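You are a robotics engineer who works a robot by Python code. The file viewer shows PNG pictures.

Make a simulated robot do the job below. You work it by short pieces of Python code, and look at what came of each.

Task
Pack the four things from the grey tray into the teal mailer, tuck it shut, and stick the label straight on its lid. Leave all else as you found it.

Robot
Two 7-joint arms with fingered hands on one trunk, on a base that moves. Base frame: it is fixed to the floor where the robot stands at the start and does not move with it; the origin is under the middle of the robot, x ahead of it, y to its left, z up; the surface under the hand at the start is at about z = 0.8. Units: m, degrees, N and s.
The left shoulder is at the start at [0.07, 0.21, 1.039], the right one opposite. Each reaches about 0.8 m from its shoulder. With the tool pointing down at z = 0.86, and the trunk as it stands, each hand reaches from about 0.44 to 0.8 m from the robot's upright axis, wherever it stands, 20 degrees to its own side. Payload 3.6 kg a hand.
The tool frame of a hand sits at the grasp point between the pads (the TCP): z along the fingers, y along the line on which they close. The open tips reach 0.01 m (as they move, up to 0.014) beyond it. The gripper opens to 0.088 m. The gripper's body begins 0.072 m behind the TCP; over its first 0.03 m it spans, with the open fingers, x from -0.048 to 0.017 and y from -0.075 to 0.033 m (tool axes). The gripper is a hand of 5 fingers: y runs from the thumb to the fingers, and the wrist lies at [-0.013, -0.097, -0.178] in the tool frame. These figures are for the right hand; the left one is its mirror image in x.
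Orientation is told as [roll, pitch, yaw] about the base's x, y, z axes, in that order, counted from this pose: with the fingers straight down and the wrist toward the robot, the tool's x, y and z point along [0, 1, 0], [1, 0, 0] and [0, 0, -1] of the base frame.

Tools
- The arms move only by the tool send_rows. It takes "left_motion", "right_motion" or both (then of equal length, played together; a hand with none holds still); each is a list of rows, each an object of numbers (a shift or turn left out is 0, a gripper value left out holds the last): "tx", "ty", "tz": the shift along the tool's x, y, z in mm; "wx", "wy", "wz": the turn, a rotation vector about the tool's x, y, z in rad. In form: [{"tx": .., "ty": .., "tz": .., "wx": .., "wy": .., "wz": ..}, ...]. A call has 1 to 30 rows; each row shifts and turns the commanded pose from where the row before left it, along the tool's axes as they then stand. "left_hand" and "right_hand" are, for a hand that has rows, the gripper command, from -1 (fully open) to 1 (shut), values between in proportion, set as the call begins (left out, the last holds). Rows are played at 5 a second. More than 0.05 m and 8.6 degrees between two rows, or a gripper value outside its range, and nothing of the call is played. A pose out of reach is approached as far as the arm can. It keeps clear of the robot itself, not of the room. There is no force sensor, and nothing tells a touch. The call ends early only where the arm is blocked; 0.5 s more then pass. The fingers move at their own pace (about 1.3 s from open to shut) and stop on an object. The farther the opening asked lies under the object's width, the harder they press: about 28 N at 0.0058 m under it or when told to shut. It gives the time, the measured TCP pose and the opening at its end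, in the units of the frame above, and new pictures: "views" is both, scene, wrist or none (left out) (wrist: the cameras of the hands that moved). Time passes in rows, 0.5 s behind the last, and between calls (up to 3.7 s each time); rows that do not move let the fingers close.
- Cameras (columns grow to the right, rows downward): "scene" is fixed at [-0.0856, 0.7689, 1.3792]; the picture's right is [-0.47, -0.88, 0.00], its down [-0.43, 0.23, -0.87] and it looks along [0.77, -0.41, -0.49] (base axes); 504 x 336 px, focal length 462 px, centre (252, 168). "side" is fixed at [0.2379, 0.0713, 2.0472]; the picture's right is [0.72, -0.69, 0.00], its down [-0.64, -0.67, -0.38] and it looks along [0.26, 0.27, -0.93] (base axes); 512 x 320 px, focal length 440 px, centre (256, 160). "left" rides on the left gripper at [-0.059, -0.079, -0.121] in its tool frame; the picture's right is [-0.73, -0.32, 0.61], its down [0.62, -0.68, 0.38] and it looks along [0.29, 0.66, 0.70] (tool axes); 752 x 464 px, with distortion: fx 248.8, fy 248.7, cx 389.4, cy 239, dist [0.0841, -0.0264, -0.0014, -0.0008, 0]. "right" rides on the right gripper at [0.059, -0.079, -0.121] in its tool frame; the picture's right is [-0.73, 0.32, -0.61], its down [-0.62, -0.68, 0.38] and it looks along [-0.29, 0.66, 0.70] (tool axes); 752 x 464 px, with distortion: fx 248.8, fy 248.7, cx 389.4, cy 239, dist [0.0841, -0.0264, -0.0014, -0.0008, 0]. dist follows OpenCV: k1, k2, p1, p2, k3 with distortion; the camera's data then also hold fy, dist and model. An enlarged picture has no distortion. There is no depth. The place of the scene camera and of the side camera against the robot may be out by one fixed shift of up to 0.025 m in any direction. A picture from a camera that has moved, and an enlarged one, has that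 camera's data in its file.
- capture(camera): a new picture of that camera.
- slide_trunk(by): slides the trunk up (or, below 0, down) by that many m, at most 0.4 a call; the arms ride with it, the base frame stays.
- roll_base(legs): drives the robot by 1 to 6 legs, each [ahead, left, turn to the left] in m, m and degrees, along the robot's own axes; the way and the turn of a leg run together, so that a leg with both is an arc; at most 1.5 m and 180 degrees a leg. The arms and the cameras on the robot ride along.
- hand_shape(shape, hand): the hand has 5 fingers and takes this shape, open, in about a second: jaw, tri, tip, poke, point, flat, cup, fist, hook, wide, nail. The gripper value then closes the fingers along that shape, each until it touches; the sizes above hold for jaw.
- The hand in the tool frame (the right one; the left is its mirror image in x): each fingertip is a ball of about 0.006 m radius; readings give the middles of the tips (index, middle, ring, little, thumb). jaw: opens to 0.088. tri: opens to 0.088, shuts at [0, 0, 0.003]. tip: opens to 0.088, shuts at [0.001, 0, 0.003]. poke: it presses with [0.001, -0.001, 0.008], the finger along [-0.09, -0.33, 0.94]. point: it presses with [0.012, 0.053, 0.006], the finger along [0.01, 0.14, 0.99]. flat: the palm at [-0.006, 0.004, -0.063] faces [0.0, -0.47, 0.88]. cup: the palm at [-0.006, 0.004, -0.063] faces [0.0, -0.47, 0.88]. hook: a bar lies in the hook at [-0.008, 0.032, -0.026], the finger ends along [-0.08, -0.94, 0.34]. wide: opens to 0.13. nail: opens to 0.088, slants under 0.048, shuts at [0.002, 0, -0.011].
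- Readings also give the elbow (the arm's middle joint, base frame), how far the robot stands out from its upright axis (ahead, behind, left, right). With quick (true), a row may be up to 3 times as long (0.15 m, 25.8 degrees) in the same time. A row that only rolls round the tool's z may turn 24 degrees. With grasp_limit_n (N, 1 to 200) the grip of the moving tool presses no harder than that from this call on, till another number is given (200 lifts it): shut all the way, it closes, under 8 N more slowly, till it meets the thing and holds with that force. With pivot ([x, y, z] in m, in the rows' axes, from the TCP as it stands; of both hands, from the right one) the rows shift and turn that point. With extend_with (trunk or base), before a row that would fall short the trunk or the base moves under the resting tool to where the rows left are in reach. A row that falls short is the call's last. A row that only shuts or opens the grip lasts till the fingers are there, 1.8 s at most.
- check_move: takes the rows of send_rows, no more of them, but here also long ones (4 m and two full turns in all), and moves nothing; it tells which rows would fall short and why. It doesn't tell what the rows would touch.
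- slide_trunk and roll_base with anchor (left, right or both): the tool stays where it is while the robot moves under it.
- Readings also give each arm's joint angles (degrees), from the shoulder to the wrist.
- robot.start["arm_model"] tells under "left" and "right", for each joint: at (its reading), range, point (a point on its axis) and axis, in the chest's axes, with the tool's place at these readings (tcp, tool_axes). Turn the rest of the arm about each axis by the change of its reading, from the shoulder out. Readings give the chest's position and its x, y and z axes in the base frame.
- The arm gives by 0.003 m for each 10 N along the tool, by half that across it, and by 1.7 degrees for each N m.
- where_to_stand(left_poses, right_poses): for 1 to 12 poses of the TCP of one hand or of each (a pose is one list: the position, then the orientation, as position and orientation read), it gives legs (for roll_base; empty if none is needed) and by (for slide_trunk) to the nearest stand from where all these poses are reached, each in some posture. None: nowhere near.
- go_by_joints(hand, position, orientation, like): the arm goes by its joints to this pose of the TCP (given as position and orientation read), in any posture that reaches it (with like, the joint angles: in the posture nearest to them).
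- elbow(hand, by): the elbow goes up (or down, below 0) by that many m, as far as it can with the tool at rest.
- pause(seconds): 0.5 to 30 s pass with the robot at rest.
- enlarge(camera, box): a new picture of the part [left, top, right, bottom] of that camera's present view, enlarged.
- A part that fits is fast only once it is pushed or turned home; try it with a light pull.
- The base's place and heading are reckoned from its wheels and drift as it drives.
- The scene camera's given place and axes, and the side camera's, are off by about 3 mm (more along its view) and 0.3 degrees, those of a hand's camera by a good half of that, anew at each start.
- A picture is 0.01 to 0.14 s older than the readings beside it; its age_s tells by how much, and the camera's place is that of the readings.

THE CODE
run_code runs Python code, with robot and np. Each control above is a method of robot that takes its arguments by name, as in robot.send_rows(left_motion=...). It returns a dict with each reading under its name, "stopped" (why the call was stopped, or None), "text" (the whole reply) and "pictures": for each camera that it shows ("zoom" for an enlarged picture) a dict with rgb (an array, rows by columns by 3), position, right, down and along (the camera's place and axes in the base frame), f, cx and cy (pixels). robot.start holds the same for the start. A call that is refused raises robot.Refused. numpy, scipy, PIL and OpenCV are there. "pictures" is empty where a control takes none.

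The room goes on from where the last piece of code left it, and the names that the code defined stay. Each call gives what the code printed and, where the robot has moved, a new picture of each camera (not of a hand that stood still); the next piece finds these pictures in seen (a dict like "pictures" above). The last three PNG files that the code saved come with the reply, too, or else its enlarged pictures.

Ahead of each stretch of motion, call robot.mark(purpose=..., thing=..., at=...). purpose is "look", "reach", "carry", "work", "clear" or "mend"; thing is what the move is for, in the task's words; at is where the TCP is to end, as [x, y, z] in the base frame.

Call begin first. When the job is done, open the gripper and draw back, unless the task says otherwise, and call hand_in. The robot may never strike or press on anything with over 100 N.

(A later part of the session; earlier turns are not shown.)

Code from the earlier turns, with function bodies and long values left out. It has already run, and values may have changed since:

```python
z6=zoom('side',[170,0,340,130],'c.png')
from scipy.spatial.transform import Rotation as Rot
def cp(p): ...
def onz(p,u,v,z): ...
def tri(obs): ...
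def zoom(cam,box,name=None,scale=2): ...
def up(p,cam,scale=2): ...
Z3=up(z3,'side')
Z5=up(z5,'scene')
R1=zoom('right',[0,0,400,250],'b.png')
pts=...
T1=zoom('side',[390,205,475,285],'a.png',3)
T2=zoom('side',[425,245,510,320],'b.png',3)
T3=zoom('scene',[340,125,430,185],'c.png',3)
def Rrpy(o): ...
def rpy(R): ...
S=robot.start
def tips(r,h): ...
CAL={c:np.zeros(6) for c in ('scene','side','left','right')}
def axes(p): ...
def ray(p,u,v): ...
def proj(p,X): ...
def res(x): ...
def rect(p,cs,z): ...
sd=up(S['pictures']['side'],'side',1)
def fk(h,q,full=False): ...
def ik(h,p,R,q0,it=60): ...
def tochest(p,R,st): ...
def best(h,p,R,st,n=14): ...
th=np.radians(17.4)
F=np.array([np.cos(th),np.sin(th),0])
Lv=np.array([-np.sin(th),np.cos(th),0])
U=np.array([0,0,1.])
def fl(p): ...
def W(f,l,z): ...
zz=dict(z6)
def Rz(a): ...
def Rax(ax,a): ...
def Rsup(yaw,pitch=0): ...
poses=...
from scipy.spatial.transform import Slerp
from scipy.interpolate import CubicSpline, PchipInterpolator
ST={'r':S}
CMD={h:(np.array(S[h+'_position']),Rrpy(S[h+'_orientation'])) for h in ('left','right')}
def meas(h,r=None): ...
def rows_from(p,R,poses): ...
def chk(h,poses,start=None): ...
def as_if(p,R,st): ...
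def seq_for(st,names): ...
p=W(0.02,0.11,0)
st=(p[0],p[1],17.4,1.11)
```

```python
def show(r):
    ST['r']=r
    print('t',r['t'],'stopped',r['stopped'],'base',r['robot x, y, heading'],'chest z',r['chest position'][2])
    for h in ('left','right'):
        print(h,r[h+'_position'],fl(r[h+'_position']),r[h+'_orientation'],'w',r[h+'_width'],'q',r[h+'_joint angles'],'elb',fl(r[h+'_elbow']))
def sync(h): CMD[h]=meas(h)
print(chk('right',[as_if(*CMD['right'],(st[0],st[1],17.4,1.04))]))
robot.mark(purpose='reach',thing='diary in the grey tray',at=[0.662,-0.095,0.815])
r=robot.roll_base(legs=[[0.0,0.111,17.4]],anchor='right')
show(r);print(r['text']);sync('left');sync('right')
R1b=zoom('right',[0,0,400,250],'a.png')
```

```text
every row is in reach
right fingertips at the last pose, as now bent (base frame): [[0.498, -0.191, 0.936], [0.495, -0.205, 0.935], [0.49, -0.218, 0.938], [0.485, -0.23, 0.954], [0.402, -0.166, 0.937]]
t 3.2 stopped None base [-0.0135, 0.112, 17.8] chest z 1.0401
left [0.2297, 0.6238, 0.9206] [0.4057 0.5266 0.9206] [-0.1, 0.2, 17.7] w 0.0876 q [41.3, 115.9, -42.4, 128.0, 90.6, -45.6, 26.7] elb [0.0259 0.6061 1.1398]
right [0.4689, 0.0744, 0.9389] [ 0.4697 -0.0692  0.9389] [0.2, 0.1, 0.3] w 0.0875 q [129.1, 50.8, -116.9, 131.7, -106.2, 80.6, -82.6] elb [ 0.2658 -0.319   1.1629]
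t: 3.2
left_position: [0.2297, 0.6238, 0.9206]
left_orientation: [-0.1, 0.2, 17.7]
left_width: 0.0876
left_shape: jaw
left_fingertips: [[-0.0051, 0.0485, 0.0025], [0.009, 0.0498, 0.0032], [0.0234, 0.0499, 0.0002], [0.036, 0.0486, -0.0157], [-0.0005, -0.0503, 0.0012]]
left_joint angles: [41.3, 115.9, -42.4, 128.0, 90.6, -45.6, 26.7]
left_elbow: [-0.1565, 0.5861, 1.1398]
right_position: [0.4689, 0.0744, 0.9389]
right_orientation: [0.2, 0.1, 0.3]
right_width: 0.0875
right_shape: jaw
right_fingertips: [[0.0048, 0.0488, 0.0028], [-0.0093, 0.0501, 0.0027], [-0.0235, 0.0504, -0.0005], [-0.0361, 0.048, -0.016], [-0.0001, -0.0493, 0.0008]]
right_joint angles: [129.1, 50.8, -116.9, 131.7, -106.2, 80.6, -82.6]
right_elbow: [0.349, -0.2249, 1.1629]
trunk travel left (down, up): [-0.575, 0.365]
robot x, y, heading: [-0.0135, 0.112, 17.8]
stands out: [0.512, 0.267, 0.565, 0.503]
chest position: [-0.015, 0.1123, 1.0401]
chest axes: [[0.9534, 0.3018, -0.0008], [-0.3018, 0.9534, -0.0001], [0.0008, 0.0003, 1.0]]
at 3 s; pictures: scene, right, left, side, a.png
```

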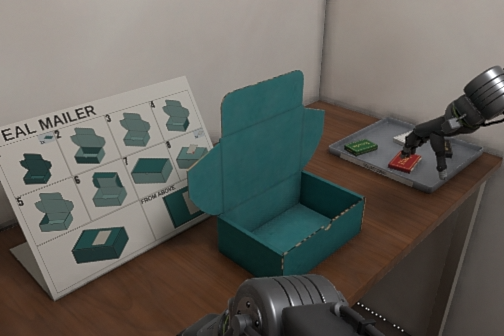

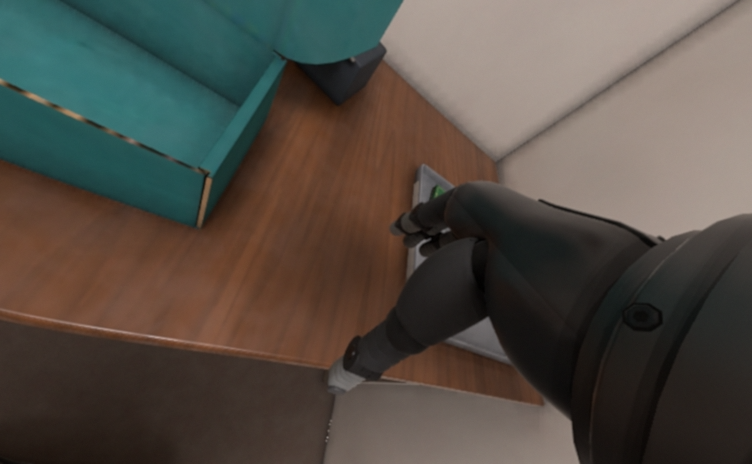

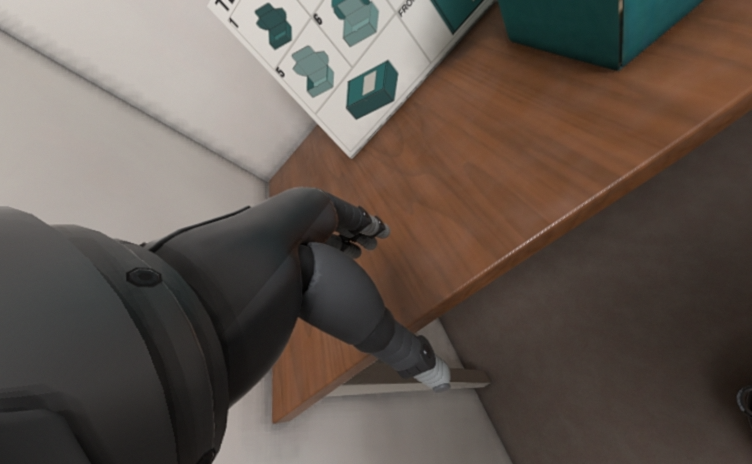

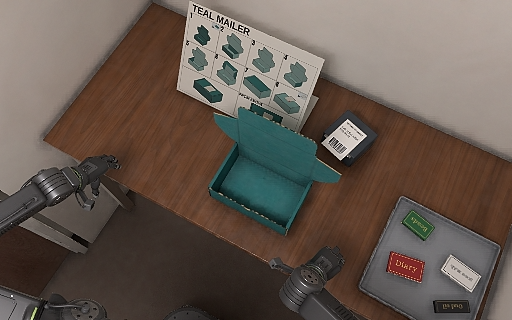

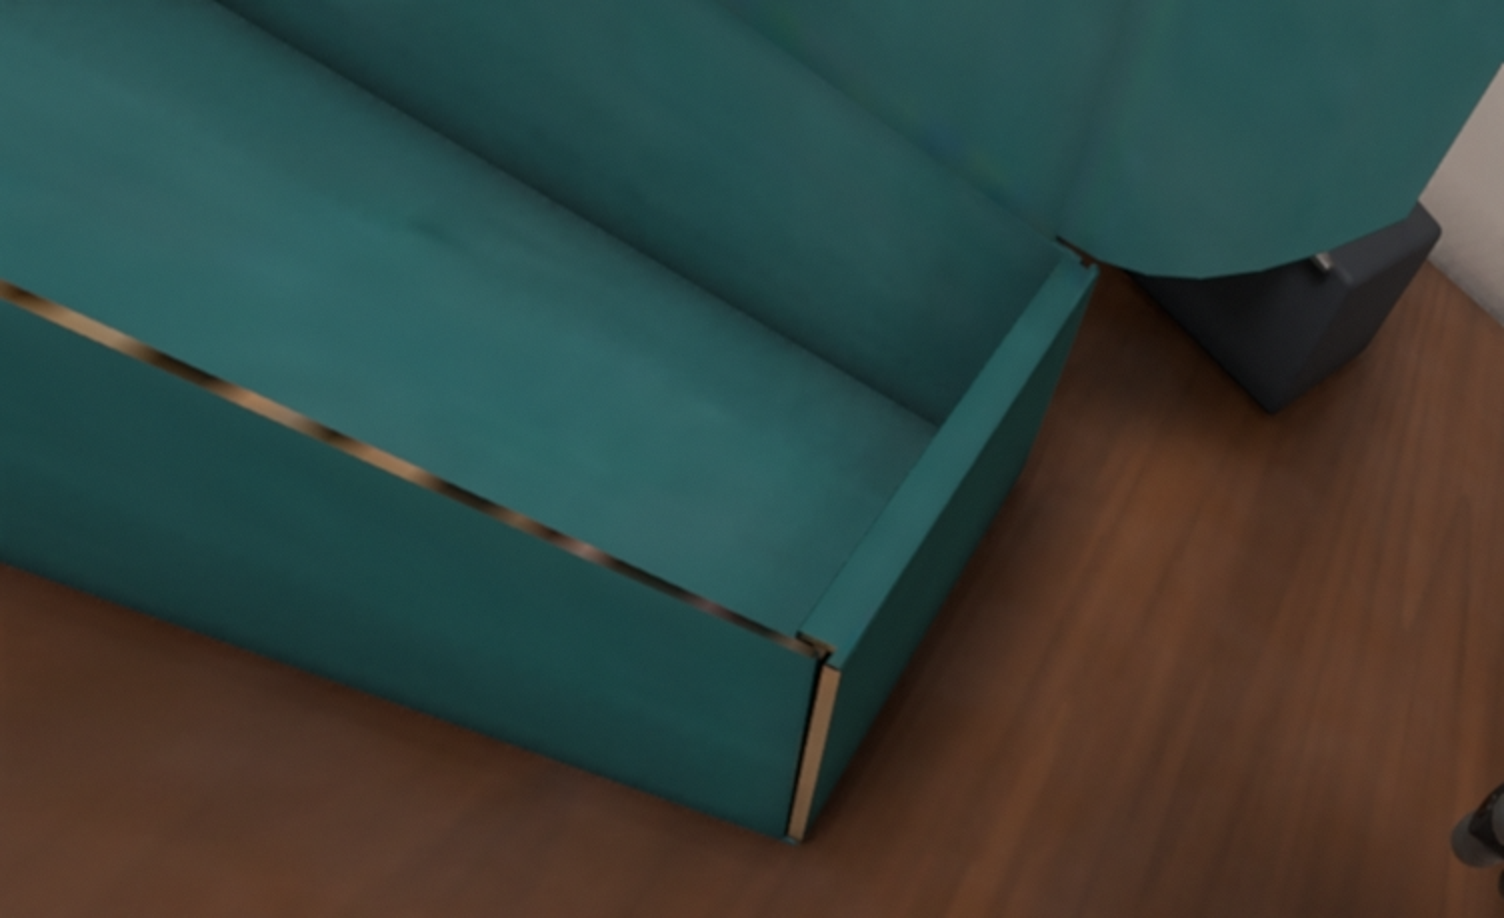

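```python
P3={k:tri(o)[0] for k,o in pts.items()}
for k,uv,uv0 in (('FRt',(840,668),(822,657)),('FRb',(802,843),(783,835)),('BRt',(1098,268),(1088,258)),('prnt',(1273,414),(1265,407))):
    print(k,onz(R1b,*uv,P3[k][2])-onz(R1,*uv0,P3[k][2]))
def stand():
    r=ST['r'];c=r['chest position'];A=np.array(r['chest axes'])
    return (c[0],c[1],np.degrees(np.arctan2(A[0,1],A[0,0])),c[2])
def fkw(h,q):
    s=stand();T,RT,P,AX=fk(h,q,True);Rb=Rz(s[2]);o=np.array([s[0],s[1],s[3]])
    return Rb@T+o,Rb@RT,P@Rb.T+o
print(stand(),fkw('right',ST['r']['right_joint angles'])[0])
q0=np.array(ST['r']['right_joint angles'])
tp=np.array([0.655,-0.095,0.92]);tR=Rrpy([0,0,27.8])
cands=[b for b in best('right',tp,tR,stand(),40) if b[1][5]<0 and b[1][0]>30 and b[1][2]<0]
for m,q,e in cands: print(round(m),np.round(q),np.round(e,2))
def simj(h,q0,q1):
    for s in np.linspace(0,1,9):
        T,RT,P=fkw(h,q0+(q1-q0)*s)
        tp_=T+np.array(ST['r'][h+'_fingertips'])@RT.T
        print(round(s,2),'tcp',fl(T),'minz',round(tp_[:,2].min(),3),'wrist',fl(P[5]),'elb',fl(P[3]))
simj('right',q0,cands[0][1])
```

```text
FRt [0.0025 0.001  0.    ]
FRb [0.0029 0.0005 0.    ]
BRt [0.0031 0.0019 0.    ]
prnt [0.0035 0.0015 0.    ]
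(-0.015, 0.1123, np.float64(17.565250469482955), 1.0401) [0.4684 0.0751 0.9375]
19 [ 96.  70. -87.  88.  87. -62.   8.] [ 0.2  -0.49  0.01]
12 [ 78.  68. -63.  88.  80. -69.   8.] [ 0.21 -0.49 -0.02]
9 [ 71.  67. -54.  88.  77. -72.   7.] [ 0.21 -0.48 -0.03]
5 [ 63.  64. -41.  88.  73. -76.   6.] [ 0.22 -0.48 -0.05]
2 [ 60.  62. -36.  88.  71. -79.   5.] [ 0.22 -0.47 -0.06]
1 [ 58.  60. -32.  88.  69. -80.   4.] [ 0.22 -0.47 -0.07]
0 [ 58.  60. -32.  88.  69. -81.   4.] [ 0.22 -0.47 -0.07]
0 [ 138.   61. -147.   88.  109.  -42.    5.] [ 0.2  -0.47  0.1 ]
0 [ 138.   61. -147.   88.  109.  -42.    5.] [ 0.2  -0.47  0.1 ]
0 [ 57.  60. -31.  88.  68. -81.   4.] [ 0.22 -0.47 -0.07]
0 [ 57.  60. -31.  88.  68. -81.   4.] [ 0.22 -0.47 -0.07]
0 [ 57.  60. -31.  88.  68. -81.   4.] [ 0.22 -0.47 -0.07]
0 [ 57.  60. -31.  88.  68. -81.   4.] [ 0.22 -0.47 -0.07]
0.0 tcp [ 0.4694 -0.0684  0.9375] minz 0.935 wrist [ 0.3732 -0.0531  1.1156] elb [ 0.2639 -0.3202  1.1637]
0.12 tcp [0.4438 0.0079 0.9396] minz 0.907 wrist [ 0.3996 -0.0704  1.1216] elb [ 0.2642 -0.3286  1.1472]
0.25 tcp [0.4543 0.0659 1.0025] minz 0.949 wrist [ 0.4246 -0.0929  1.1254] elb [ 0.2627 -0.3366  1.131 ]
0.38 tcp [0.5126 0.068  1.0881] minz 1.035 wrist [ 0.4476 -0.1204  1.1268] elb [ 0.2595 -0.3443  1.1155]
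0.5 tcp [0.5976 0.0021 1.1447] minz 1.11 wrist [ 0.4676 -0.1526  1.1256] elb [ 0.2546 -0.3517  1.1009]
0.62 tcp [ 0.6691 -0.1074  1.1384] minz 1.124 wrist [ 0.484  -0.189   1.1218] elb [ 0.2481 -0.3587  1.0873]
0.75 tcp [ 0.6936 -0.2141  1.0725] minz 1.064 wrist [ 0.4958 -0.2289  1.1157] elb [ 0.2402 -0.3654  1.0748]
0.88 tcp [ 0.6635 -0.2775  0.984 ] minz 0.971 wrist [ 0.5025 -0.2717  1.1075] elb [ 0.2311 -0.3716  1.0637]
1.0 tcp [ 0.5965 -0.2865  0.92  ] minz 0.917 wrist [ 0.5035 -0.3163  1.098 ] elb [ 0.2207 -0.3775  1.0541]
at 3 s; pictures: none, as the robot has not moved
```

```python
DR=np.array([0.003,0.0012,0])
for c in ('scene','side'): CAL[c]=CAL[c]+np.r_[DR,0,0,0]
def boxdist(X):
    X=np.array([fl(x) for x in X]);d=[]
    for lo,hi in (([0.529,0.039,0.8],[0.688,0.287,0.886]),([0.684,-0.025,0.886],[0.69,0.35,1.035]),([0.684,0.05,1.03],[0.69,0.275,1.115])):
        d.append(np.linalg.norm(np.maximum(0,np.maximum(np.array(lo)-X,X-np.array(hi))),axis=1).min())
    return min(d)
HP=np.array([[x,y,z] for x in (-0.048,0.02) for y in (-0.057,0.062) for z in (0.009,-0.1)]+[[0.059,-0.079,-0.121]])
def evalj(h,q0,q1):
    a=fkw(h,q0)[0];b=fkw(h,q1)[0];dev=0;cl=9;mz=9
    for s in np.linspace(0,1,25):
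        T,RT,P=fkw(h,q0+(q1-q0)*s)
        u=np.clip((T-a)@(b-a)/((b-a)@(b-a)),0,1);dev=max(dev,np.linalg.norm(T-a-u*(b-a)))
        X=T+HP@RT.T;cl=min(cl,boxdist(X));mz=min(mz,T[2])
    return round(dev,3),round(cl,3),round(mz,3)
for z,pit in ((0.92,0),(0.96,0),(0.96,-15),(0.99,-15),(1.0,-25)):
    tp=np.array([0.645,-0.10,z]);tR=Rrpy([0,pit,27.8])
    pc,Rc=tochest(tp,tR,stand())
    for q00 in ([110,68,-105,88,90,-55,8],[96,70,-87,88,87,-62,8],[80,68,-65,88,80,-69,8]):
        q,e=ik('right',pc,Rc,q00);print(z,pit,np.round(q),round(e,4),evalj('right',q0,q))
```

```text
0.92 0 [ 110.   72. -105.   90.   91.  -57.    9.] 0.0 (np.float64(0.249), np.float64(0.049), np.float64(0.92))
0.92 0 [ 96.  72. -87.  90.  86. -62.   9.] 0.0002 (np.float64(0.263), np.float64(0.048), np.float64(0.92))
0.92 0 [ 79.  71. -65.  90.  81. -68.   8.] 0.0 (np.float64(0.281), np.float64(0.044), np.float64(0.92))
0.96 0 [ 114.   70. -104.   88.   93.  -63.    8.] 0.0 (np.float64(0.267), np.float64(0.05), np.float64(0.931))
0.96 0 [100.  71. -85.  88.  88. -68.   8.] 0.0 (np.float64(0.282), np.float64(0.049), np.float64(0.932))
0.96 0 [ 84.  69. -63.  88.  82. -74.   8.] 0.0 (np.float64(0.303), np.float64(0.047), np.float64(0.933))
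0.96 -15 [ 112.   80. -103.   99.   85.  -47.   13.] 0.0001 (np.float64(0.231), np.float64(0.056), np.float64(0.929))
0.96 -15 [ 96.  80. -85.  99.  83. -50.  12.] 0.0002 (np.float64(0.241), np.float64(0.054), np.float64(0.93))
0.96 -15 [ 76.  79. -62.  99.  80. -54.  12.] 0.0 (np.float64(0.252), np.float64(0.05), np.float64(0.93))
0.99 -15 [ 115.   78. -102.   98.   87.  -51.   12.] 0.0001 (np.float64(0.246), np.float64(0.056), np.float64(0.931))
0.99 -15 [ 99.  79. -83.  98.  85. -54.  11.] 0.0002 (np.float64(0.257), np.float64(0.055), np.float64(0.931))
0.99 -15 [ 80.  77. -60.  98.  81. -59.  11.] 0.0 (np.float64(0.271), np.float64(0.05), np.float64(0.932))
1.0 -25 [ 114.   83. -102.  103.   82.  -41.   15.] 0.0 (np.float64(0.225), np.float64(0.061), np.float64(0.931))
1.0 -25 [ 97.  83. -83. 103.  81. -43.  14.] 0.0 (np.float64(0.232), np.float64(0.058), np.float64(0.931))
1.0 -25 [ 76.  83. -59. 103.  79. -45.  14.] 0.0 (np.float64(0.242), np.float64(0.054), np.float64(0.93))
at 3 s; pictures: none, as the robot has not moved
```

```python
def smooth(h,way,v=0.2,w=36,n=None,start=None,ease=True):
    """flowing path through the waypoints [(p,R),..]; returns the poses, one per row"""
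    p0,R0_=start or CMD[h]
    Ps=np.array([p0]+[np.array(a[0],float) for a in way]);Rs=Rot.from_matrix([R0_]+[a[1] for a in way])
    dl=np.linalg.norm(np.diff(Ps,axis=0),axis=1);da=np.degrees((Rs[:-1].inv()*Rs[1:]).magnitude())
    vs=np.array([(a[2] if len(a)>2 else v) for a in way])
    dt=np.maximum(np.maximum(dl/vs,da/w),1e-3);T=np.r_[0,np.cumsum(dt)]
    f=PchipInterpolator(T,Ps,axis=0) if len(T)>2 else (lambda t:Ps[0]+np.outer(t/T[-1],Ps[1]-Ps[0]))
    sl=Slerp(T,Rs)
    N=n or max(1,int(np.ceil((T[-1]+(0.25 if ease else 0))/0.2)))
    while True:
        s=np.arange(1,N+1)/N
        if ease and N>2:
            a=min(0.3,1.3/N);vm=1/(1-a)
            s=np.where(s<a,vm*s*s/(2*a),np.where(s>1-a,1-vm*(1-s)**2/(2*a),vm*(s-a/2)))
        t=np.clip(s*T[-1],0,T[-1])
        out=list(zip(f(t),sl(t).as_matrix()))
        rows=rows_from(p0,R0_,out)
        if n or all(np.linalg.norm([r['tx'],r['ty'],r['tz']])<49 and np.degrees(np.linalg.norm([r['wx'],r['wy'],r['wz']]))<8.5 for r in rows): return out
        N+=1
def play(left=None,right=None,gl=None,gr=None,views='none',check=True,**kw):
    P={'left':left,'right':right};P={h:p for h,p in P.items() if p}
    N=max(len(p) for p in P.values())
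    for h in P: P[h]=P[h]+[P[h][-1]]*(N-len(P[h]))
    for i in range(0,N,30):
        a={h+'_motion':rows_from(*CMD[h],P[h][i:i+30]) for h in P}
        if check:
            t=robot.check_move(**a)['text']
            if 'fall short' in t: print(t);raise RuntimeError('out of reach')
        if gl is not None and 'left' in P: a['left_hand']=gl
        if gr is not None and 'right' in P: a['right_hand']=gr
        r=robot.send_rows(views=views,**a,**kw)
        for h in P: CMD[h]=P[h][i:i+30][-1]
        ST['r']=r
        if r['stopped']:
            print('STOPPED',r['stopped'])
            for h in P: sync(h)
            break
    show(r)
    for h in P:
        p,R=meas(h);print(h,'err',fl(p-CMD[h][0])*1000,round(np.degrees(Rot.from_matrix(R.T@CMD[h][1]).magnitude()),2))
    return r
def grip(wd): return float(np.clip(1-2*wd/0.088,-1,1))
q1=np.array([96,70,-87,88,87,-62,8.])
for tp,o in ((W(0.58,-0.25,0.96),[0,-25,20]),(W(0.58,-0.25,0.96),[10,-25,20]),(W(0.6,-0.27,0.95),[0,-35,20])):
    pc,Rc=tochest(tp,Rrpy(o),stand())
    for q00 in ([125,60,-130,100,-95,40,-150],[105,65,-110,100,-100,40,-150],[85,70,-85,100,-100,40,-150]):
        q,e=ik('right',pc,Rc,q00);print(o,np.round(q),round(e,4),evalj('right',q,q1))
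    print(chk('right',smooth('right',[(tp,Rrpy(o))]))[:60])
```

```text
[0, -25, 20] [ 135.   80. -132.  114. -125.   39. -130.] 0.0 (np.float64(0.214), np.float64(0.135), np.float64(0.922))
[0, -25, 20] [ 114.   82. -108.  114. -125.   43. -134.] 0.0 (np.float64(0.211), np.float64(0.131), np.float64(0.922))
[0, -25, 20] [  91.   83.  -83.  114. -125.   45. -136.] 0.0 (np.float64(0.207), np.float64(0.127), np.float64(0.922))
every row is in reach
right fingertips at the last pose, as 
[10, -25, 20] [ 134.   83. -130.  110. -109.   32. -142.] 0.0 (np.float64(0.218), np.float64(0.175), np.float64(0.922))
[10, -25, 20] [ 112.   84. -107.  110. -109.   34. -144.] 0.0 (np.float64(0.214), np.float64(0.17), np.float64(0.922))
[10, -25, 20] [  89.   84.  -82.  110. -110.   37. -145.] 0.0 (np.float64(0.209), np.float64(0.165), np.float64(0.922))
every row is in reach
right fingertips at the last pose, as 
[0, -35, 20] [ 127.   83. -129.  112. -146.   28. -116.] 0.0001 (np.float64(0.206), np.float64(0.17), np.float64(0.922))
[0, -35, 20] [ 107.   84. -108.  112. -144.   30. -121.] 0.0 (np.float64(0.201), np.float64(0.168), np.float64(0.922))
[0, -35, 20] [  84.   84.  -84.  112. -142.   31. -124.] 0.0 (np.float64(0.195), np.float64(0.166), np.float64(0.922))
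every row is in reach
right fingertips at the last pose, as
at 3 s; pictures: scene, side
```

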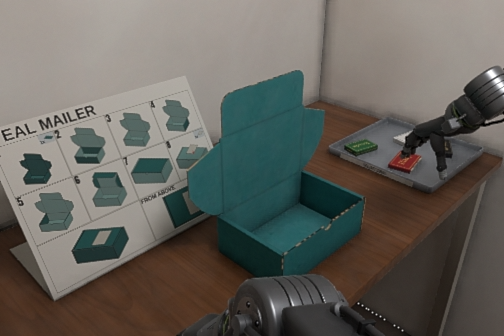

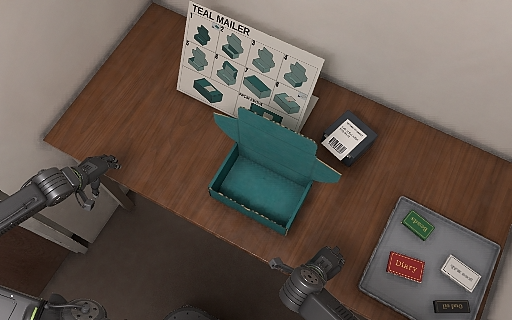

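```python
def plen(h,qa,qb,n=12):
    X=np.array([fkw(h,qa+(qb-qa)*s)[0] for s in np.linspace(0,1,n)]);return np.linalg.norm(np.diff(X,axis=0),axis=1).sum()
tp=np.array([0.665,-0.094,0.90]);tR=Rrpy([0,0,27.8])
q1,e=ik('right',*tochest(tp,tR,stand()),[106,70,-105,88,90,-55,8]);print(q1,e)
from scipy.optimize import minimize
def cost(x):
    qm=q0+(q1-q0)*0.5+x
    a=evalj('right',q0,qm);b=evalj('right',qm,q1)
    return plen('right',q0,qm)+plen('right',qm,q1)+10*(max(0,a[0]-0.14)+max(0,b[0]-0.14)+max(0,0.09-a[1])+max(0,0.1-b[1])+max(0,0.92-a[2])+max(0,0.895-b[2]))+2e-5*np.sum(x**2)
import time;t0=time.time()
s=minimize(cost,np.array([-10,0,0,-10,0,0,0.]),method='Powell',options=dict(maxfev=350,xtol=1,ftol=1e-2))
qm=q0+(q1-q0)*0.5+s.x;print(np.round(qm),s.fun,evalj('right',q0,qm),evalj('right',qm,q1),time.time()-t0)
simj('right',q0,qm);simj('right',qm,q1)
```

```text
[ 105.896    68.2574 -104.3973   85.292    91.2067  -54.2034    7.5401] 4.705468478968707e-06
[ 105.   90. -113.  101.  -16.   15.  -21.] 0.6520389963333779 (np.float64(0.064), np.float64(0.091), np.float64(0.92)) (np.float64(0.085), np.float64(0.226), np.float64(0.9)) 3.585691213607788
0.0 tcp [ 0.4694 -0.0684  0.9375] minz 0.935 wrist [ 0.3732 -0.0531  1.1156] elb [ 0.2639 -0.3202  1.1637]
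0.12 tcp [ 0.4624 -0.0547  0.9214] minz 0.902 wrist [ 0.3956 -0.0833  1.111 ] elb [ 0.2543 -0.3376  1.1432]
0.25 tcp [ 0.4643 -0.042   0.921 ] minz 0.885 wrist [ 0.4147 -0.1178  1.1026] elb [ 0.242  -0.3532  1.1233]
0.38 tcp [ 0.4784 -0.0382  0.9329] minz 0.884 wrist [ 0.4294 -0.156   1.0908] elb [ 0.227  -0.367   1.1043]
0.5 tcp [ 0.5043 -0.051   0.9513] minz 0.898 wrist [ 0.4388 -0.1974  1.0758] elb [ 0.2096 -0.3789  1.0867]
0.62 tcp [ 0.5376 -0.0855  0.9692] minz 0.919 wrist [ 0.4421 -0.2411  1.0582] elb [ 0.1898 -0.3888  1.0707]
0.75 tcp [ 0.5707 -0.1437  0.9801] minz 0.934 wrist [ 0.4385 -0.2862  1.0387] elb [ 0.1681 -0.3966  1.0566]
0.88 tcp [ 0.5943 -0.223   0.9794] minz 0.94 wrist [ 0.4275 -0.332   1.0182] elb [ 0.1448 -0.4023  1.0448]
1.0 tcp [ 0.6    -0.3172  0.9652] minz 0.935 wrist [ 0.4088 -0.3774  0.9976] elb [ 0.12   -0.4059  1.0353]
0.0 tcp [ 0.6    -0.3172  0.9652] minz 0.935 wrist [ 0.4088 -0.3774  0.9976] elb [ 0.12   -0.4059  1.0353]
0.12 tcp [ 0.6217 -0.3397  0.9821] minz 0.962 wrist [ 0.4231 -0.3729  1.0073] elb [ 0.1339 -0.4042  1.0397]
0.25 tcp [ 0.6377 -0.3613  0.9868] minz 0.976 wrist [ 0.437  -0.3675  1.0171] elb [ 0.1477 -0.4018  1.0441]
0.38 tcp [ 0.6476 -0.3776  0.9803] minz 0.977 wrist [ 0.4508 -0.3613  1.0271] elb [ 0.1613 -0.3987  1.0485]
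0.5 tcp [ 0.6514 -0.3844  0.9649] minz 0.955 wrist [ 0.4641 -0.3543  1.0372] elb [ 0.1748 -0.395   1.0529]
0.62 tcp [ 0.6491 -0.379   0.9444] minz 0.932 wrist [ 0.4771 -0.3465  1.0473] elb [ 0.188  -0.3906  1.0573]
0.75 tcp [ 0.6406 -0.3604  0.9236] minz 0.912 wrist [ 0.4897 -0.3379  1.0575] elb [ 0.201  -0.3855  1.0616]
0.88 tcp [ 0.6263 -0.3293  0.9074] minz 0.9 wrist [ 0.5018 -0.3285  1.0678] elb [ 0.2137 -0.3798  1.0659]
1.0 tcp [ 0.6065 -0.2886  0.9   ] minz 0.897 wrist [ 0.5135 -0.3184  1.078 ] elb [ 0.2262 -0.3735  1.0702]
at 3 s; pictures: none, as the robot has not moved
```

```python
qm=np.array([105,80,-113,100,-16,15,-21.])
print(evalj('right',q0,qm),evalj('right',qm,q1))
T,RT,P=fkw('right',qm);print(fl(T),rpy(RT))
robot.mark(purpose='reach',thing='diary in the grey tray',at=[0.665,-0.094,0.815])
r=robot.go_by_joints(hand='right',position=[float(x) for x in T],orientation=[float(x) for x in rpy(RT)],like=[float(x) for x in qm]);show(r)
qn=np.array(r['right_joint angles']);ev=evalj('right',qn,q1);print(ev)
if not r['stopped'] and ev[0]<0.17:
    r=robot.go_by_joints(hand='right',position=[float(x) for x in tp],orientation=[0,0,27.8],like=[float(x) for x in q1]);show(r)
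    CMD['right']=(tp,tR)
D1=zoom('right',[250,120,500,420],'a.png')
```

```text
(np.float64(0.07), np.float64(0.07), np.float64(0.918)) (np.float64(0.1), np.float64(0.148), np.float64(0.9))
[ 0.6315 -0.2426  0.9693] [-101.8222   35.6239  104.8709]
t 6.1 stopped None base [-0.0134, 0.1119, 17.8] chest z 1.044
left [0.2297, 0.6236, 0.9207] [0.4057 0.5264 0.9207] [0.0, 0.2, 17.7] w 0.0876 q [41.2, 115.8, -42.9, 128.1, 89.9, -45.1, 27.1] elb [0.0264 0.6045 1.1446]
right [0.6764, -0.0424, 0.9695] [ 0.6328 -0.2427  0.9695] [-101.9, 35.7, 104.6] w 0.0879 q [100.2, 80.3, -108.3, 100.0, -17.3, 14.8, -20.7] elb [ 0.1704 -0.3948  1.0495]
(np.float64(0.1), np.float64(0.15), np.float64(0.904))
t 8.5 stopped None base [-0.0134, 0.1119, 17.8] chest z 1.0405
left [0.2299, 0.6237, 0.9206] [0.4059 0.5264 0.9206] [-0.1, 0.2, 17.7] w 0.0876 q [41.3, 115.9, -42.4, 128.0, 90.4, -45.5, 26.8] elb [0.0273 0.606  1.1421]
right [0.6652, -0.0944, 0.8998] [ 0.6065 -0.289   0.8998] [0.0, 0.1, 27.7] w 0.0879 q [101.6, 68.6, -99.0, 85.3, 89.5, -55.6, 7.5] elb [ 0.2256 -0.3737  1.0637]
at 8 s; pictures: scene, right, side, a.png
```

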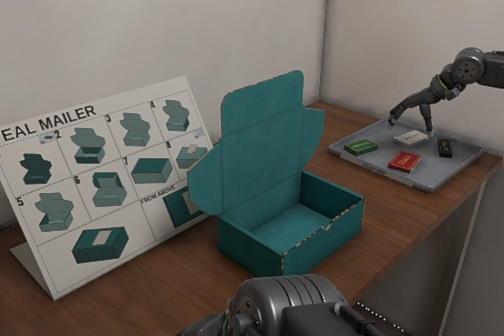

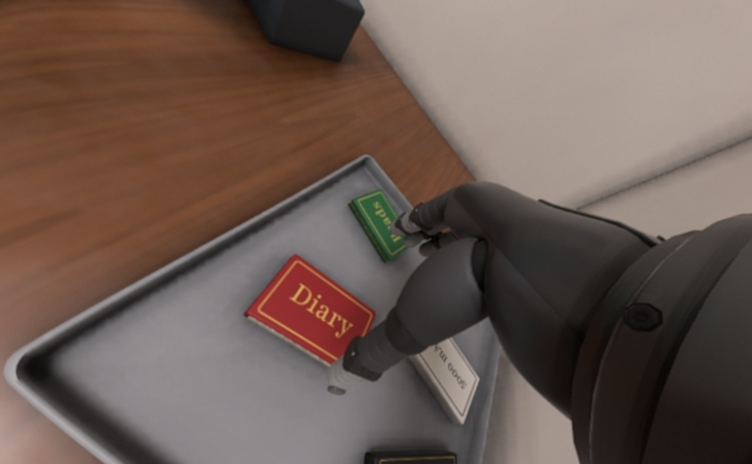

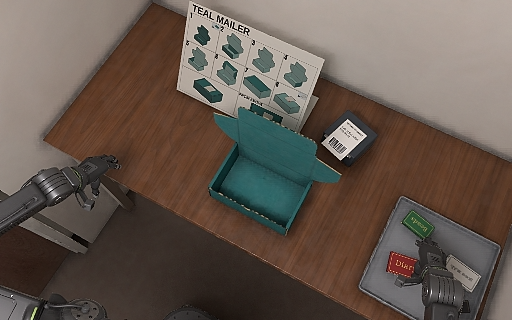

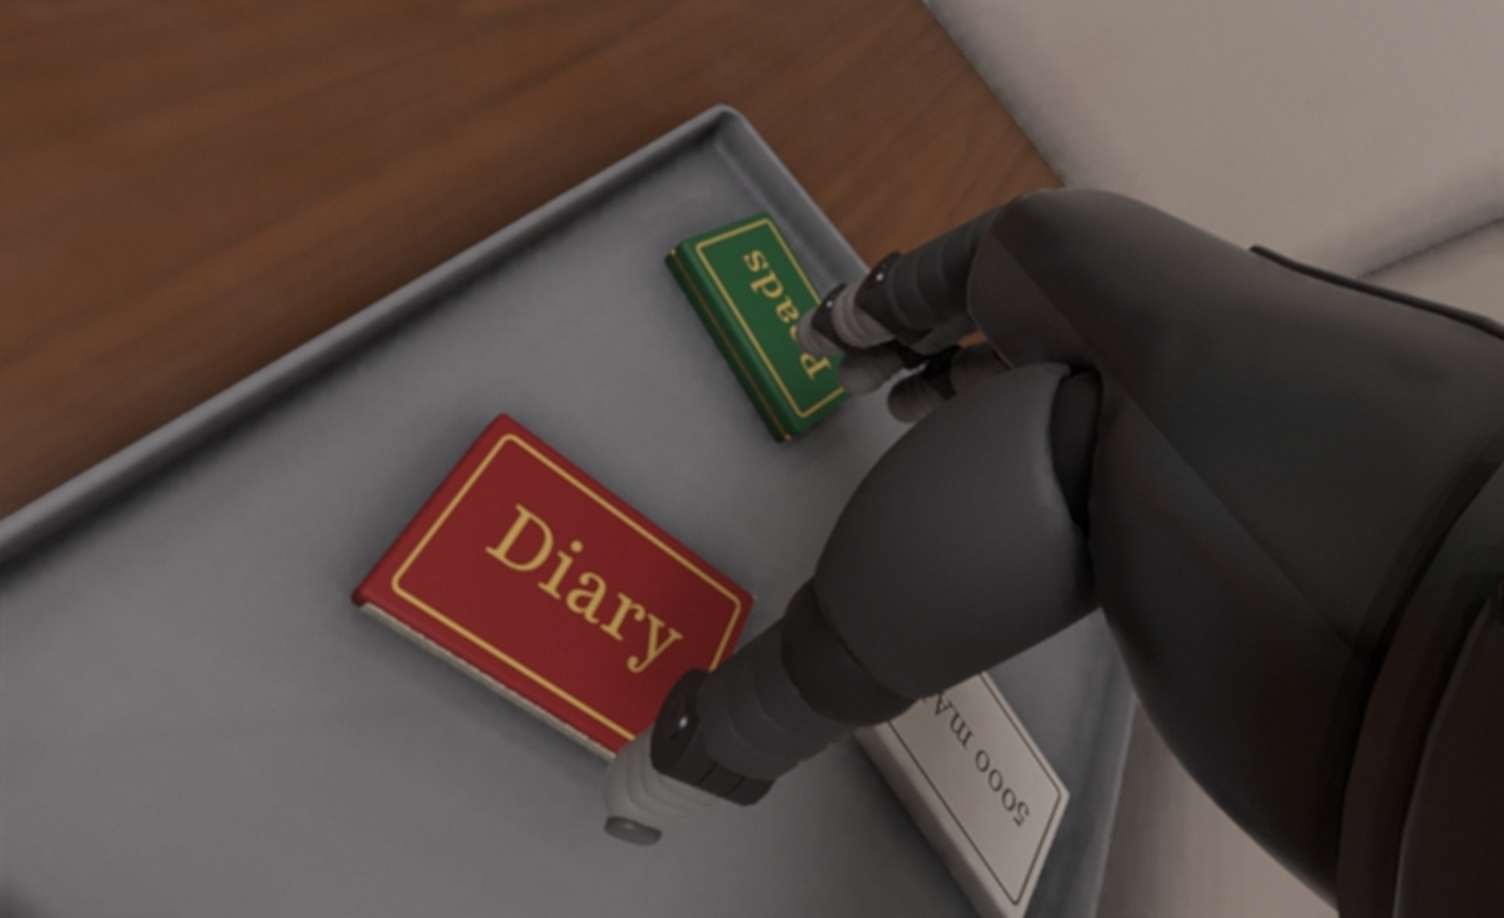

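```python
T4=zoom('scene',[380,120,470,180],'a.png',3)
T5=zoom('scene',[215,160,375,280],'b.png',3)
for nm,o in (('d1',[(T1,292,578),(T3,850,645),(D1,509,432)]),('d2',[(T1,245,778),(T3,1163,736),(D1,389,584)]),('d4',[(T1,659,696),(D1,743,601)]),
 ('b1',[(T1,527,72),(T3,105,335),(D1,768,218)]),('b4',[(T1,427,198),(T3,278,437),(D1,692,241)]),('b3',[(T1,680,399),(T3,609,330),(D1,803,419)]),('p',[(T2,1119,405),(D1,1063,795)])):
    print(nm,*tri(o),'hand only at that z',onz(D1,*o[-1][1:],tri(o)[0][2]),'fixed',tri(o[:2])[0])
```

```text
d1 [ 0.6685 -0.0461  0.8168] [0.0005, 0.0001, 0.0005] hand only at that z [ 0.6681 -0.0459  0.8168] fixed [ 0.669  -0.0465  0.8165]
d2 [ 0.6255 -0.0677  0.8165] [0.0004, 0.0, 0.0004] hand only at that z [ 0.6251 -0.0678  0.8165] fixed [ 0.6258 -0.0678  0.8164]
d4 [ 0.7082 -0.122   0.8163] [0.0001, 0.0001] hand only at that z [ 0.7083 -0.1219  0.8163] fixed [ 0.7082 -0.122   0.8163]
b1 [ 0.8016 -0.0086  0.8206] [0.0006, 0.0003, 0.0005] hand only at that z [ 0.802  -0.008   0.8206] fixed [ 0.8021 -0.0091  0.8199]
b4 [ 0.7598 -0.0102  0.8205] [0.0016, 0.0006, 0.0014] hand only at that z [ 0.7599 -0.0088  0.8205] fixed [ 0.7612 -0.0117  0.8188]
b3 [ 0.7651 -0.0831  0.8199] [0.0001, 0.0, 0.0001] hand only at that z [ 0.7651 -0.0832  0.8199] fixed [ 0.765 -0.083  0.82 ]
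p [ 0.7863 -0.2497  0.82  ] [0.0002, 0.0002] hand only at that z [ 0.7865 -0.2495  0.82  ] fixed [ 0.7863 -0.2497  0.82  ]
at 8 s; pictures: a.png, b.png
```

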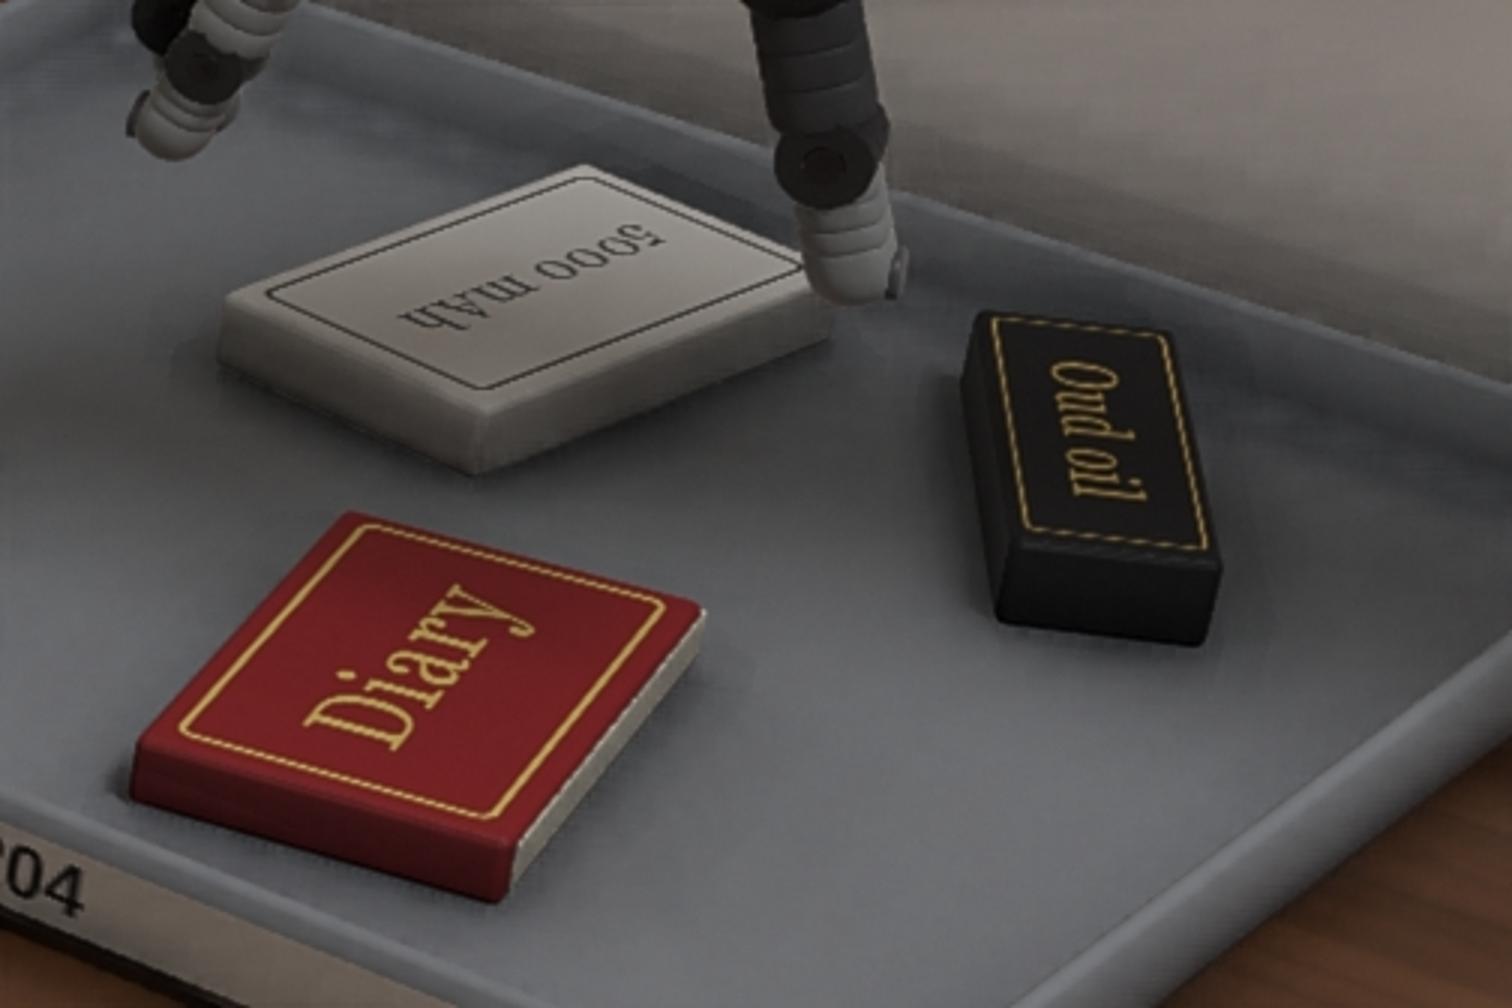

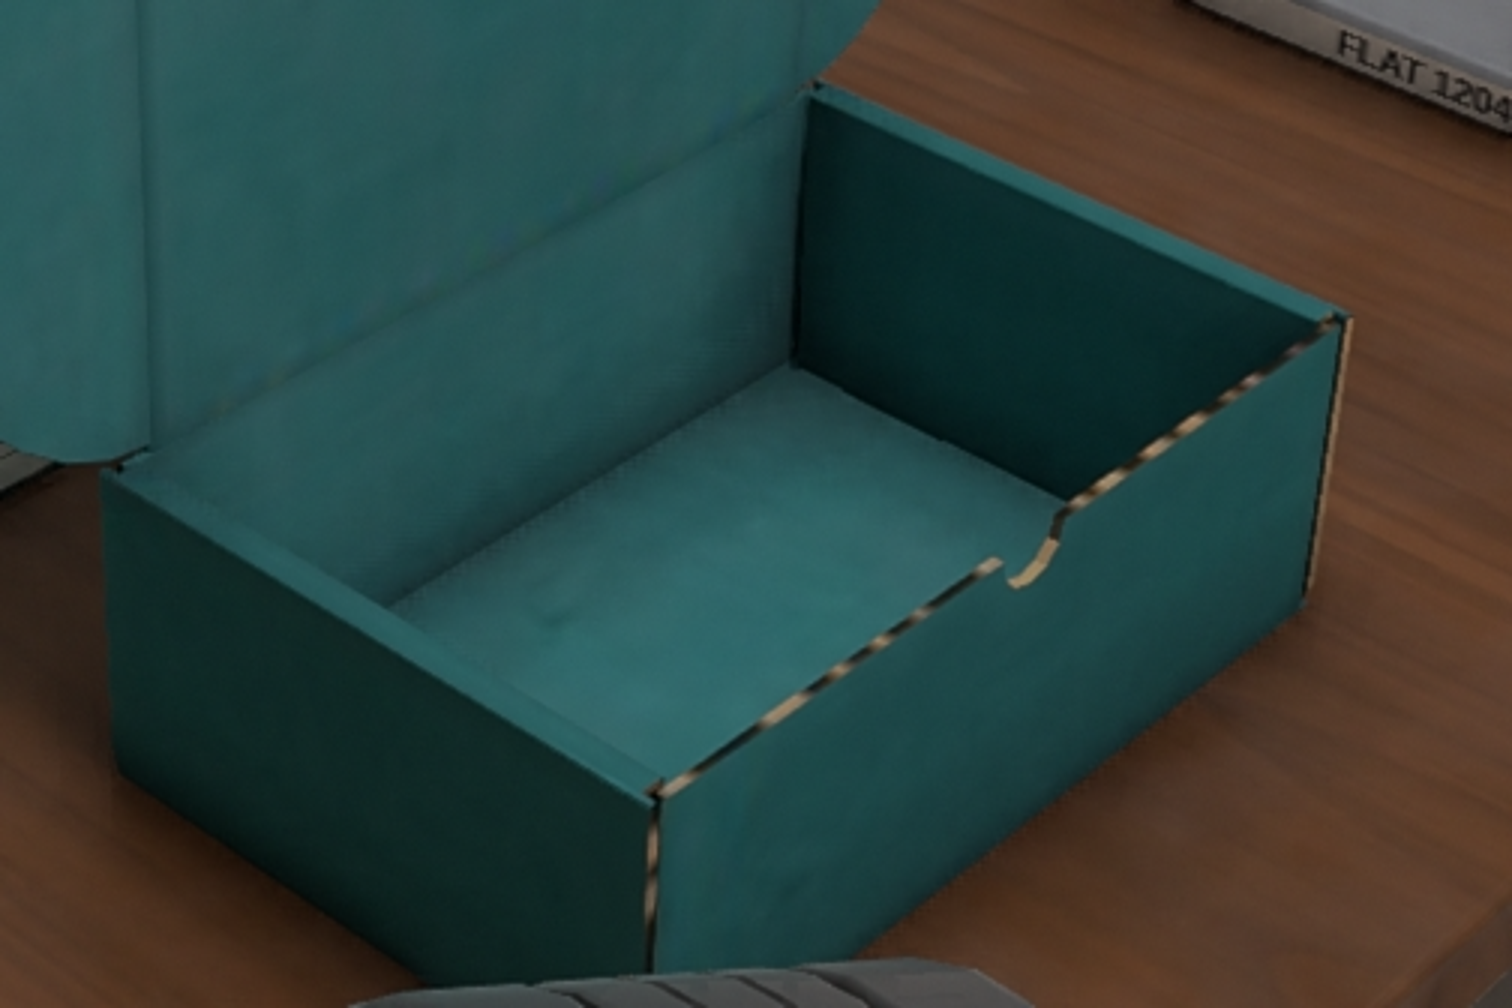

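```python
print('oil',tri([(T2,568,718),(T4,1025,530)]),tri([(T2,989,858),(T4,1166,331)]),tri([(T2,590,858),(T4,1208,548)]),tri([(T2,963,716),(T4,993,317)]))
print('pb',tri([(T2,763,149),(T4,264,294)]),tri([(T2,1119,405),(T4,581,176)]),tri([(T2,654,316),(T4,482,391)]))
rect(T1,[(524,52),(802,268),(683,421),(402,202)],0.82)
rect(T1,[(270,553),(679,681),(632,927),(222,796)],0.8165)
rect(T2,[(751,120),(1145,402),(1022,605),(622,320)],0.82)
rect(T2,[(552,709),(976,709),(1005,870),(576,872)],0.82)
for k,o in {'FRt':[(Z3,570,590),(T5,1353,318),(R1b,840,668)],'BRt':[(Z3,686,370),(T5,820,82),(R1b,1098,268)],'FLt':[(Z3,207,402),(T5,652,808)],'BLt':[(Z3,333,193),(T5,100,470)],'inBR':[(Z3,655,400),(T5,793,364)],'BLb':[(T5,117,770),(Z3,336,241)]}.items(): print(k,fl(tri(o)[0]),tri(o)[1])
Rd=Rrpy([0,0,27.8]);cd=np.array([0.6668,-0.0948,0.8195])+0.003*Rd[:,0]
robot.mark(purpose='reach',thing='diary in the grey tray',at=[float(x) for x in cd])
r=play(right=smooth('right',[(cd+[0,0,0.03],Rd,0.12),(cd,Rd,0.07)]),gr=grip(0.074))
print(r['right_fingertips'],tips(r,'right'))
D2=zoom('right',[250,120,500,420],'a.png',1)
T4=zoom('scene',[380,130,440,175],'b.png',2)
```

```text
oil (array([ 0.6515, -0.2069,  0.8202]), [0.0, 0.0]) (array([ 0.6909, -0.2835,  0.8215]), [0.0002, 0.0002]) (array([ 0.6325, -0.2265,  0.8209]), [0.0002, 0.0002]) (array([ 0.7101, -0.2638,  0.8205]), [0.0002, 0.0002])
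pb (array([ 0.7768, -0.1654,  0.8186]), [0.0, 0.0]) (array([ 0.7876, -0.25  ,  0.818 ]), [0.0006, 0.0006]) (array([ 0.7314, -0.1703,  0.8187]), [0.0001, 0.0001])
c [ 0.7832 -0.0461  0.82  ] len 0.0785 wid 0.0495 yaw 4.0 3.1
c [ 0.6664 -0.0947  0.8165] len 0.0942 wid 0.0577 yaw 27.8 27.7
c [ 0.7582 -0.2095  0.82  ] len 0.0943 wid 0.0539 yaw 7.2 6.5
c [ 0.6711 -0.2456  0.82  ] len 0.088 wid 0.0318 yaw 45.9 45.9
FRt [0.529  0.0388 0.8846] [0.0013, 0.0011, 0.0002]
BRt [0.6863 0.0391 0.8868] [0.0018, 0.0013, 0.0015]
FLt [0.5298 0.2856 0.8825] [0.0002, 0.0002]
BLt [0.6882 0.2869 0.8849] [0.0017, 0.0017]
inBR [0.685  0.05   0.8055] [0.0022, 0.0022]
BLb [0.6874 0.2882 0.8033] [0.0001, 0.0001]
t 10.1 stopped None base [-0.0134, 0.1119, 17.8] chest z 1.0405
left [0.2298, 0.6237, 0.9206] [0.4058 0.5264 0.9206] [0.0, 0.2, 17.7] w 0.0876 q [41.3, 115.9, -42.4, 128.0, 90.5, -45.5, 26.8] elb [0.0273 0.606  1.1421]
right [0.6652, -0.0906, 0.819] [ 0.6077 -0.2854  0.819 ] [0.0, 0.2, 27.8] w 0.0745 q [92.1, 68.1, -100.6, 85.1, 85.9, -44.8, 9.2] elb [ 0.2309 -0.374   1.0404]
right err [ 0.2707  1.5356 -0.5   ] 0.2
[[0.0042, 0.0425, 0.0048], [-0.009, 0.0426, 0.0023], [-0.0234, 0.0428, 0.0002], [-0.0364, 0.0418, -0.0132], [0.0004, -0.0439, 0.0026]] [[ 0.7008 -0.0671  0.8141]
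 [ 0.7071 -0.0787  0.8166]
 [ 0.714  -0.0913  0.8187]
 [ 0.7192 -0.1033  0.8321]
 [ 0.6262 -0.1107  0.8166]]
at 10 s; pictures: scene, right, side, a.png, b.png
```

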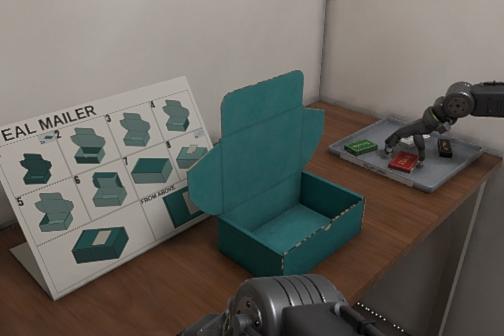

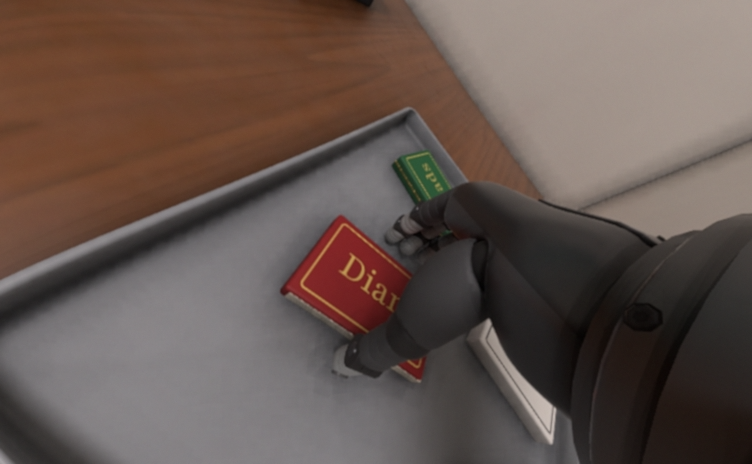

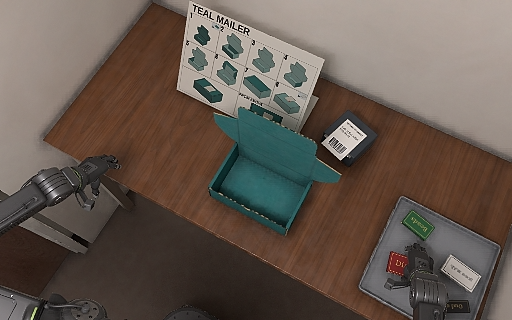

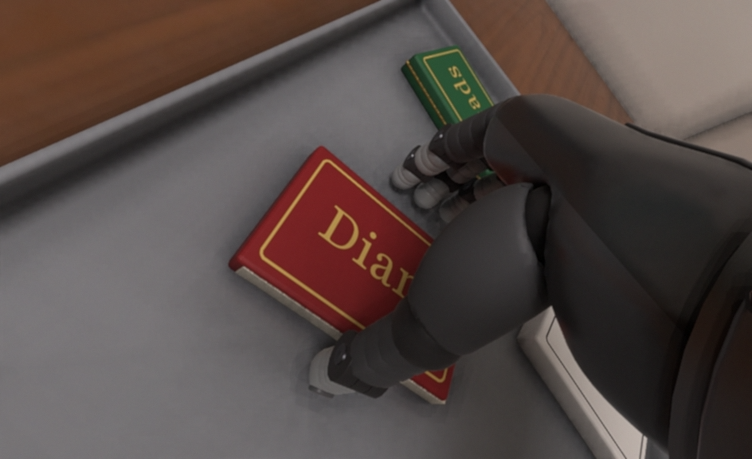

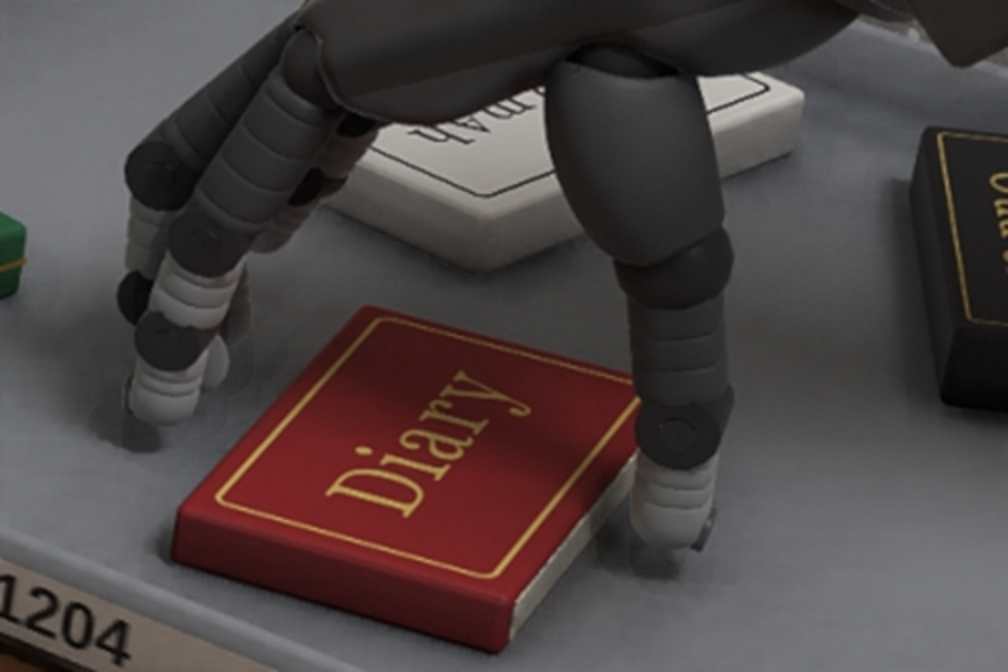

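```python
TILT=Rax([1,0,0],-1.5)@Rax([0,1,0],3)
Rg=Rd@TILT;pg=cd+[0,0,-0.003]
r=play(right=[(pg,Rg)])
r=play(right=[(pg,Rg)],gr=1,grasp_limit_n=14)
print(r['right_fingertips'],tips(r,'right'))
D2=zoom('right',[250,120,500,420],'a.png',1)
T4=zoom('scene',[380,130,440,175],'b.png',2)
```

```text
t 10.9 stopped None base [-0.0134, 0.1119, 17.8] chest z 1.0405
left [0.2299, 0.6237, 0.9206] [0.4059 0.5264 0.9206] [-0.1, 0.2, 17.7] w 0.0876 q [41.3, 115.9, -42.4, 128.0, 90.5, -45.5, 26.8] elb [0.0273 0.606  1.1421]
right [0.6649, -0.0926, 0.8149] [ 0.6068 -0.2872  0.8149] [2.8, -1.3, 27.9] w 0.0745 q [90.3, 68.8, -99.6, 84.1, 90.2, -42.3, 6.2] elb [ 0.2261 -0.3734  1.0357]
right err [-0.6136 -0.2832 -1.6   ] 0.3
t 12.4 stopped None base [-0.0134, 0.1119, 17.8] chest z 1.0404
left [0.2299, 0.6236, 0.9206] [0.4059 0.5263 0.9206] [0.0, 0.2, 17.7] w 0.0876 q [41.3, 115.9, -42.4, 128.0, 90.5, -45.5, 26.8] elb [0.0273 0.606  1.1421]
right [0.6654, -0.0925, 0.8146] [ 0.6073 -0.2872  0.8146] [3.0, -1.4, 27.9] w 0.0526 q [90.2, 68.8, -99.6, 84.0, 90.2, -42.1, 6.1] elb [ 0.2244 -0.3725  1.0348]
right err [-0.1066 -0.3373 -1.9   ] 0.14
[[0.005, 0.0322, 0.0027], [-0.0096, 0.032, 0.0024], [-0.0231, 0.0324, 0.0], [-0.0359, 0.0274, -0.0117], [-0.0001, -0.0337, 0.0027]] [[ 0.6915 -0.0729  0.813 ]
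 [ 0.6982 -0.0859  0.8125]
 [ 0.7048 -0.0977  0.8142]
 [ 0.7065 -0.112   0.8251]
 [ 0.6357 -0.1082  0.8111]]
at 12 s; pictures: scene, right, side, a.png, b.png
```

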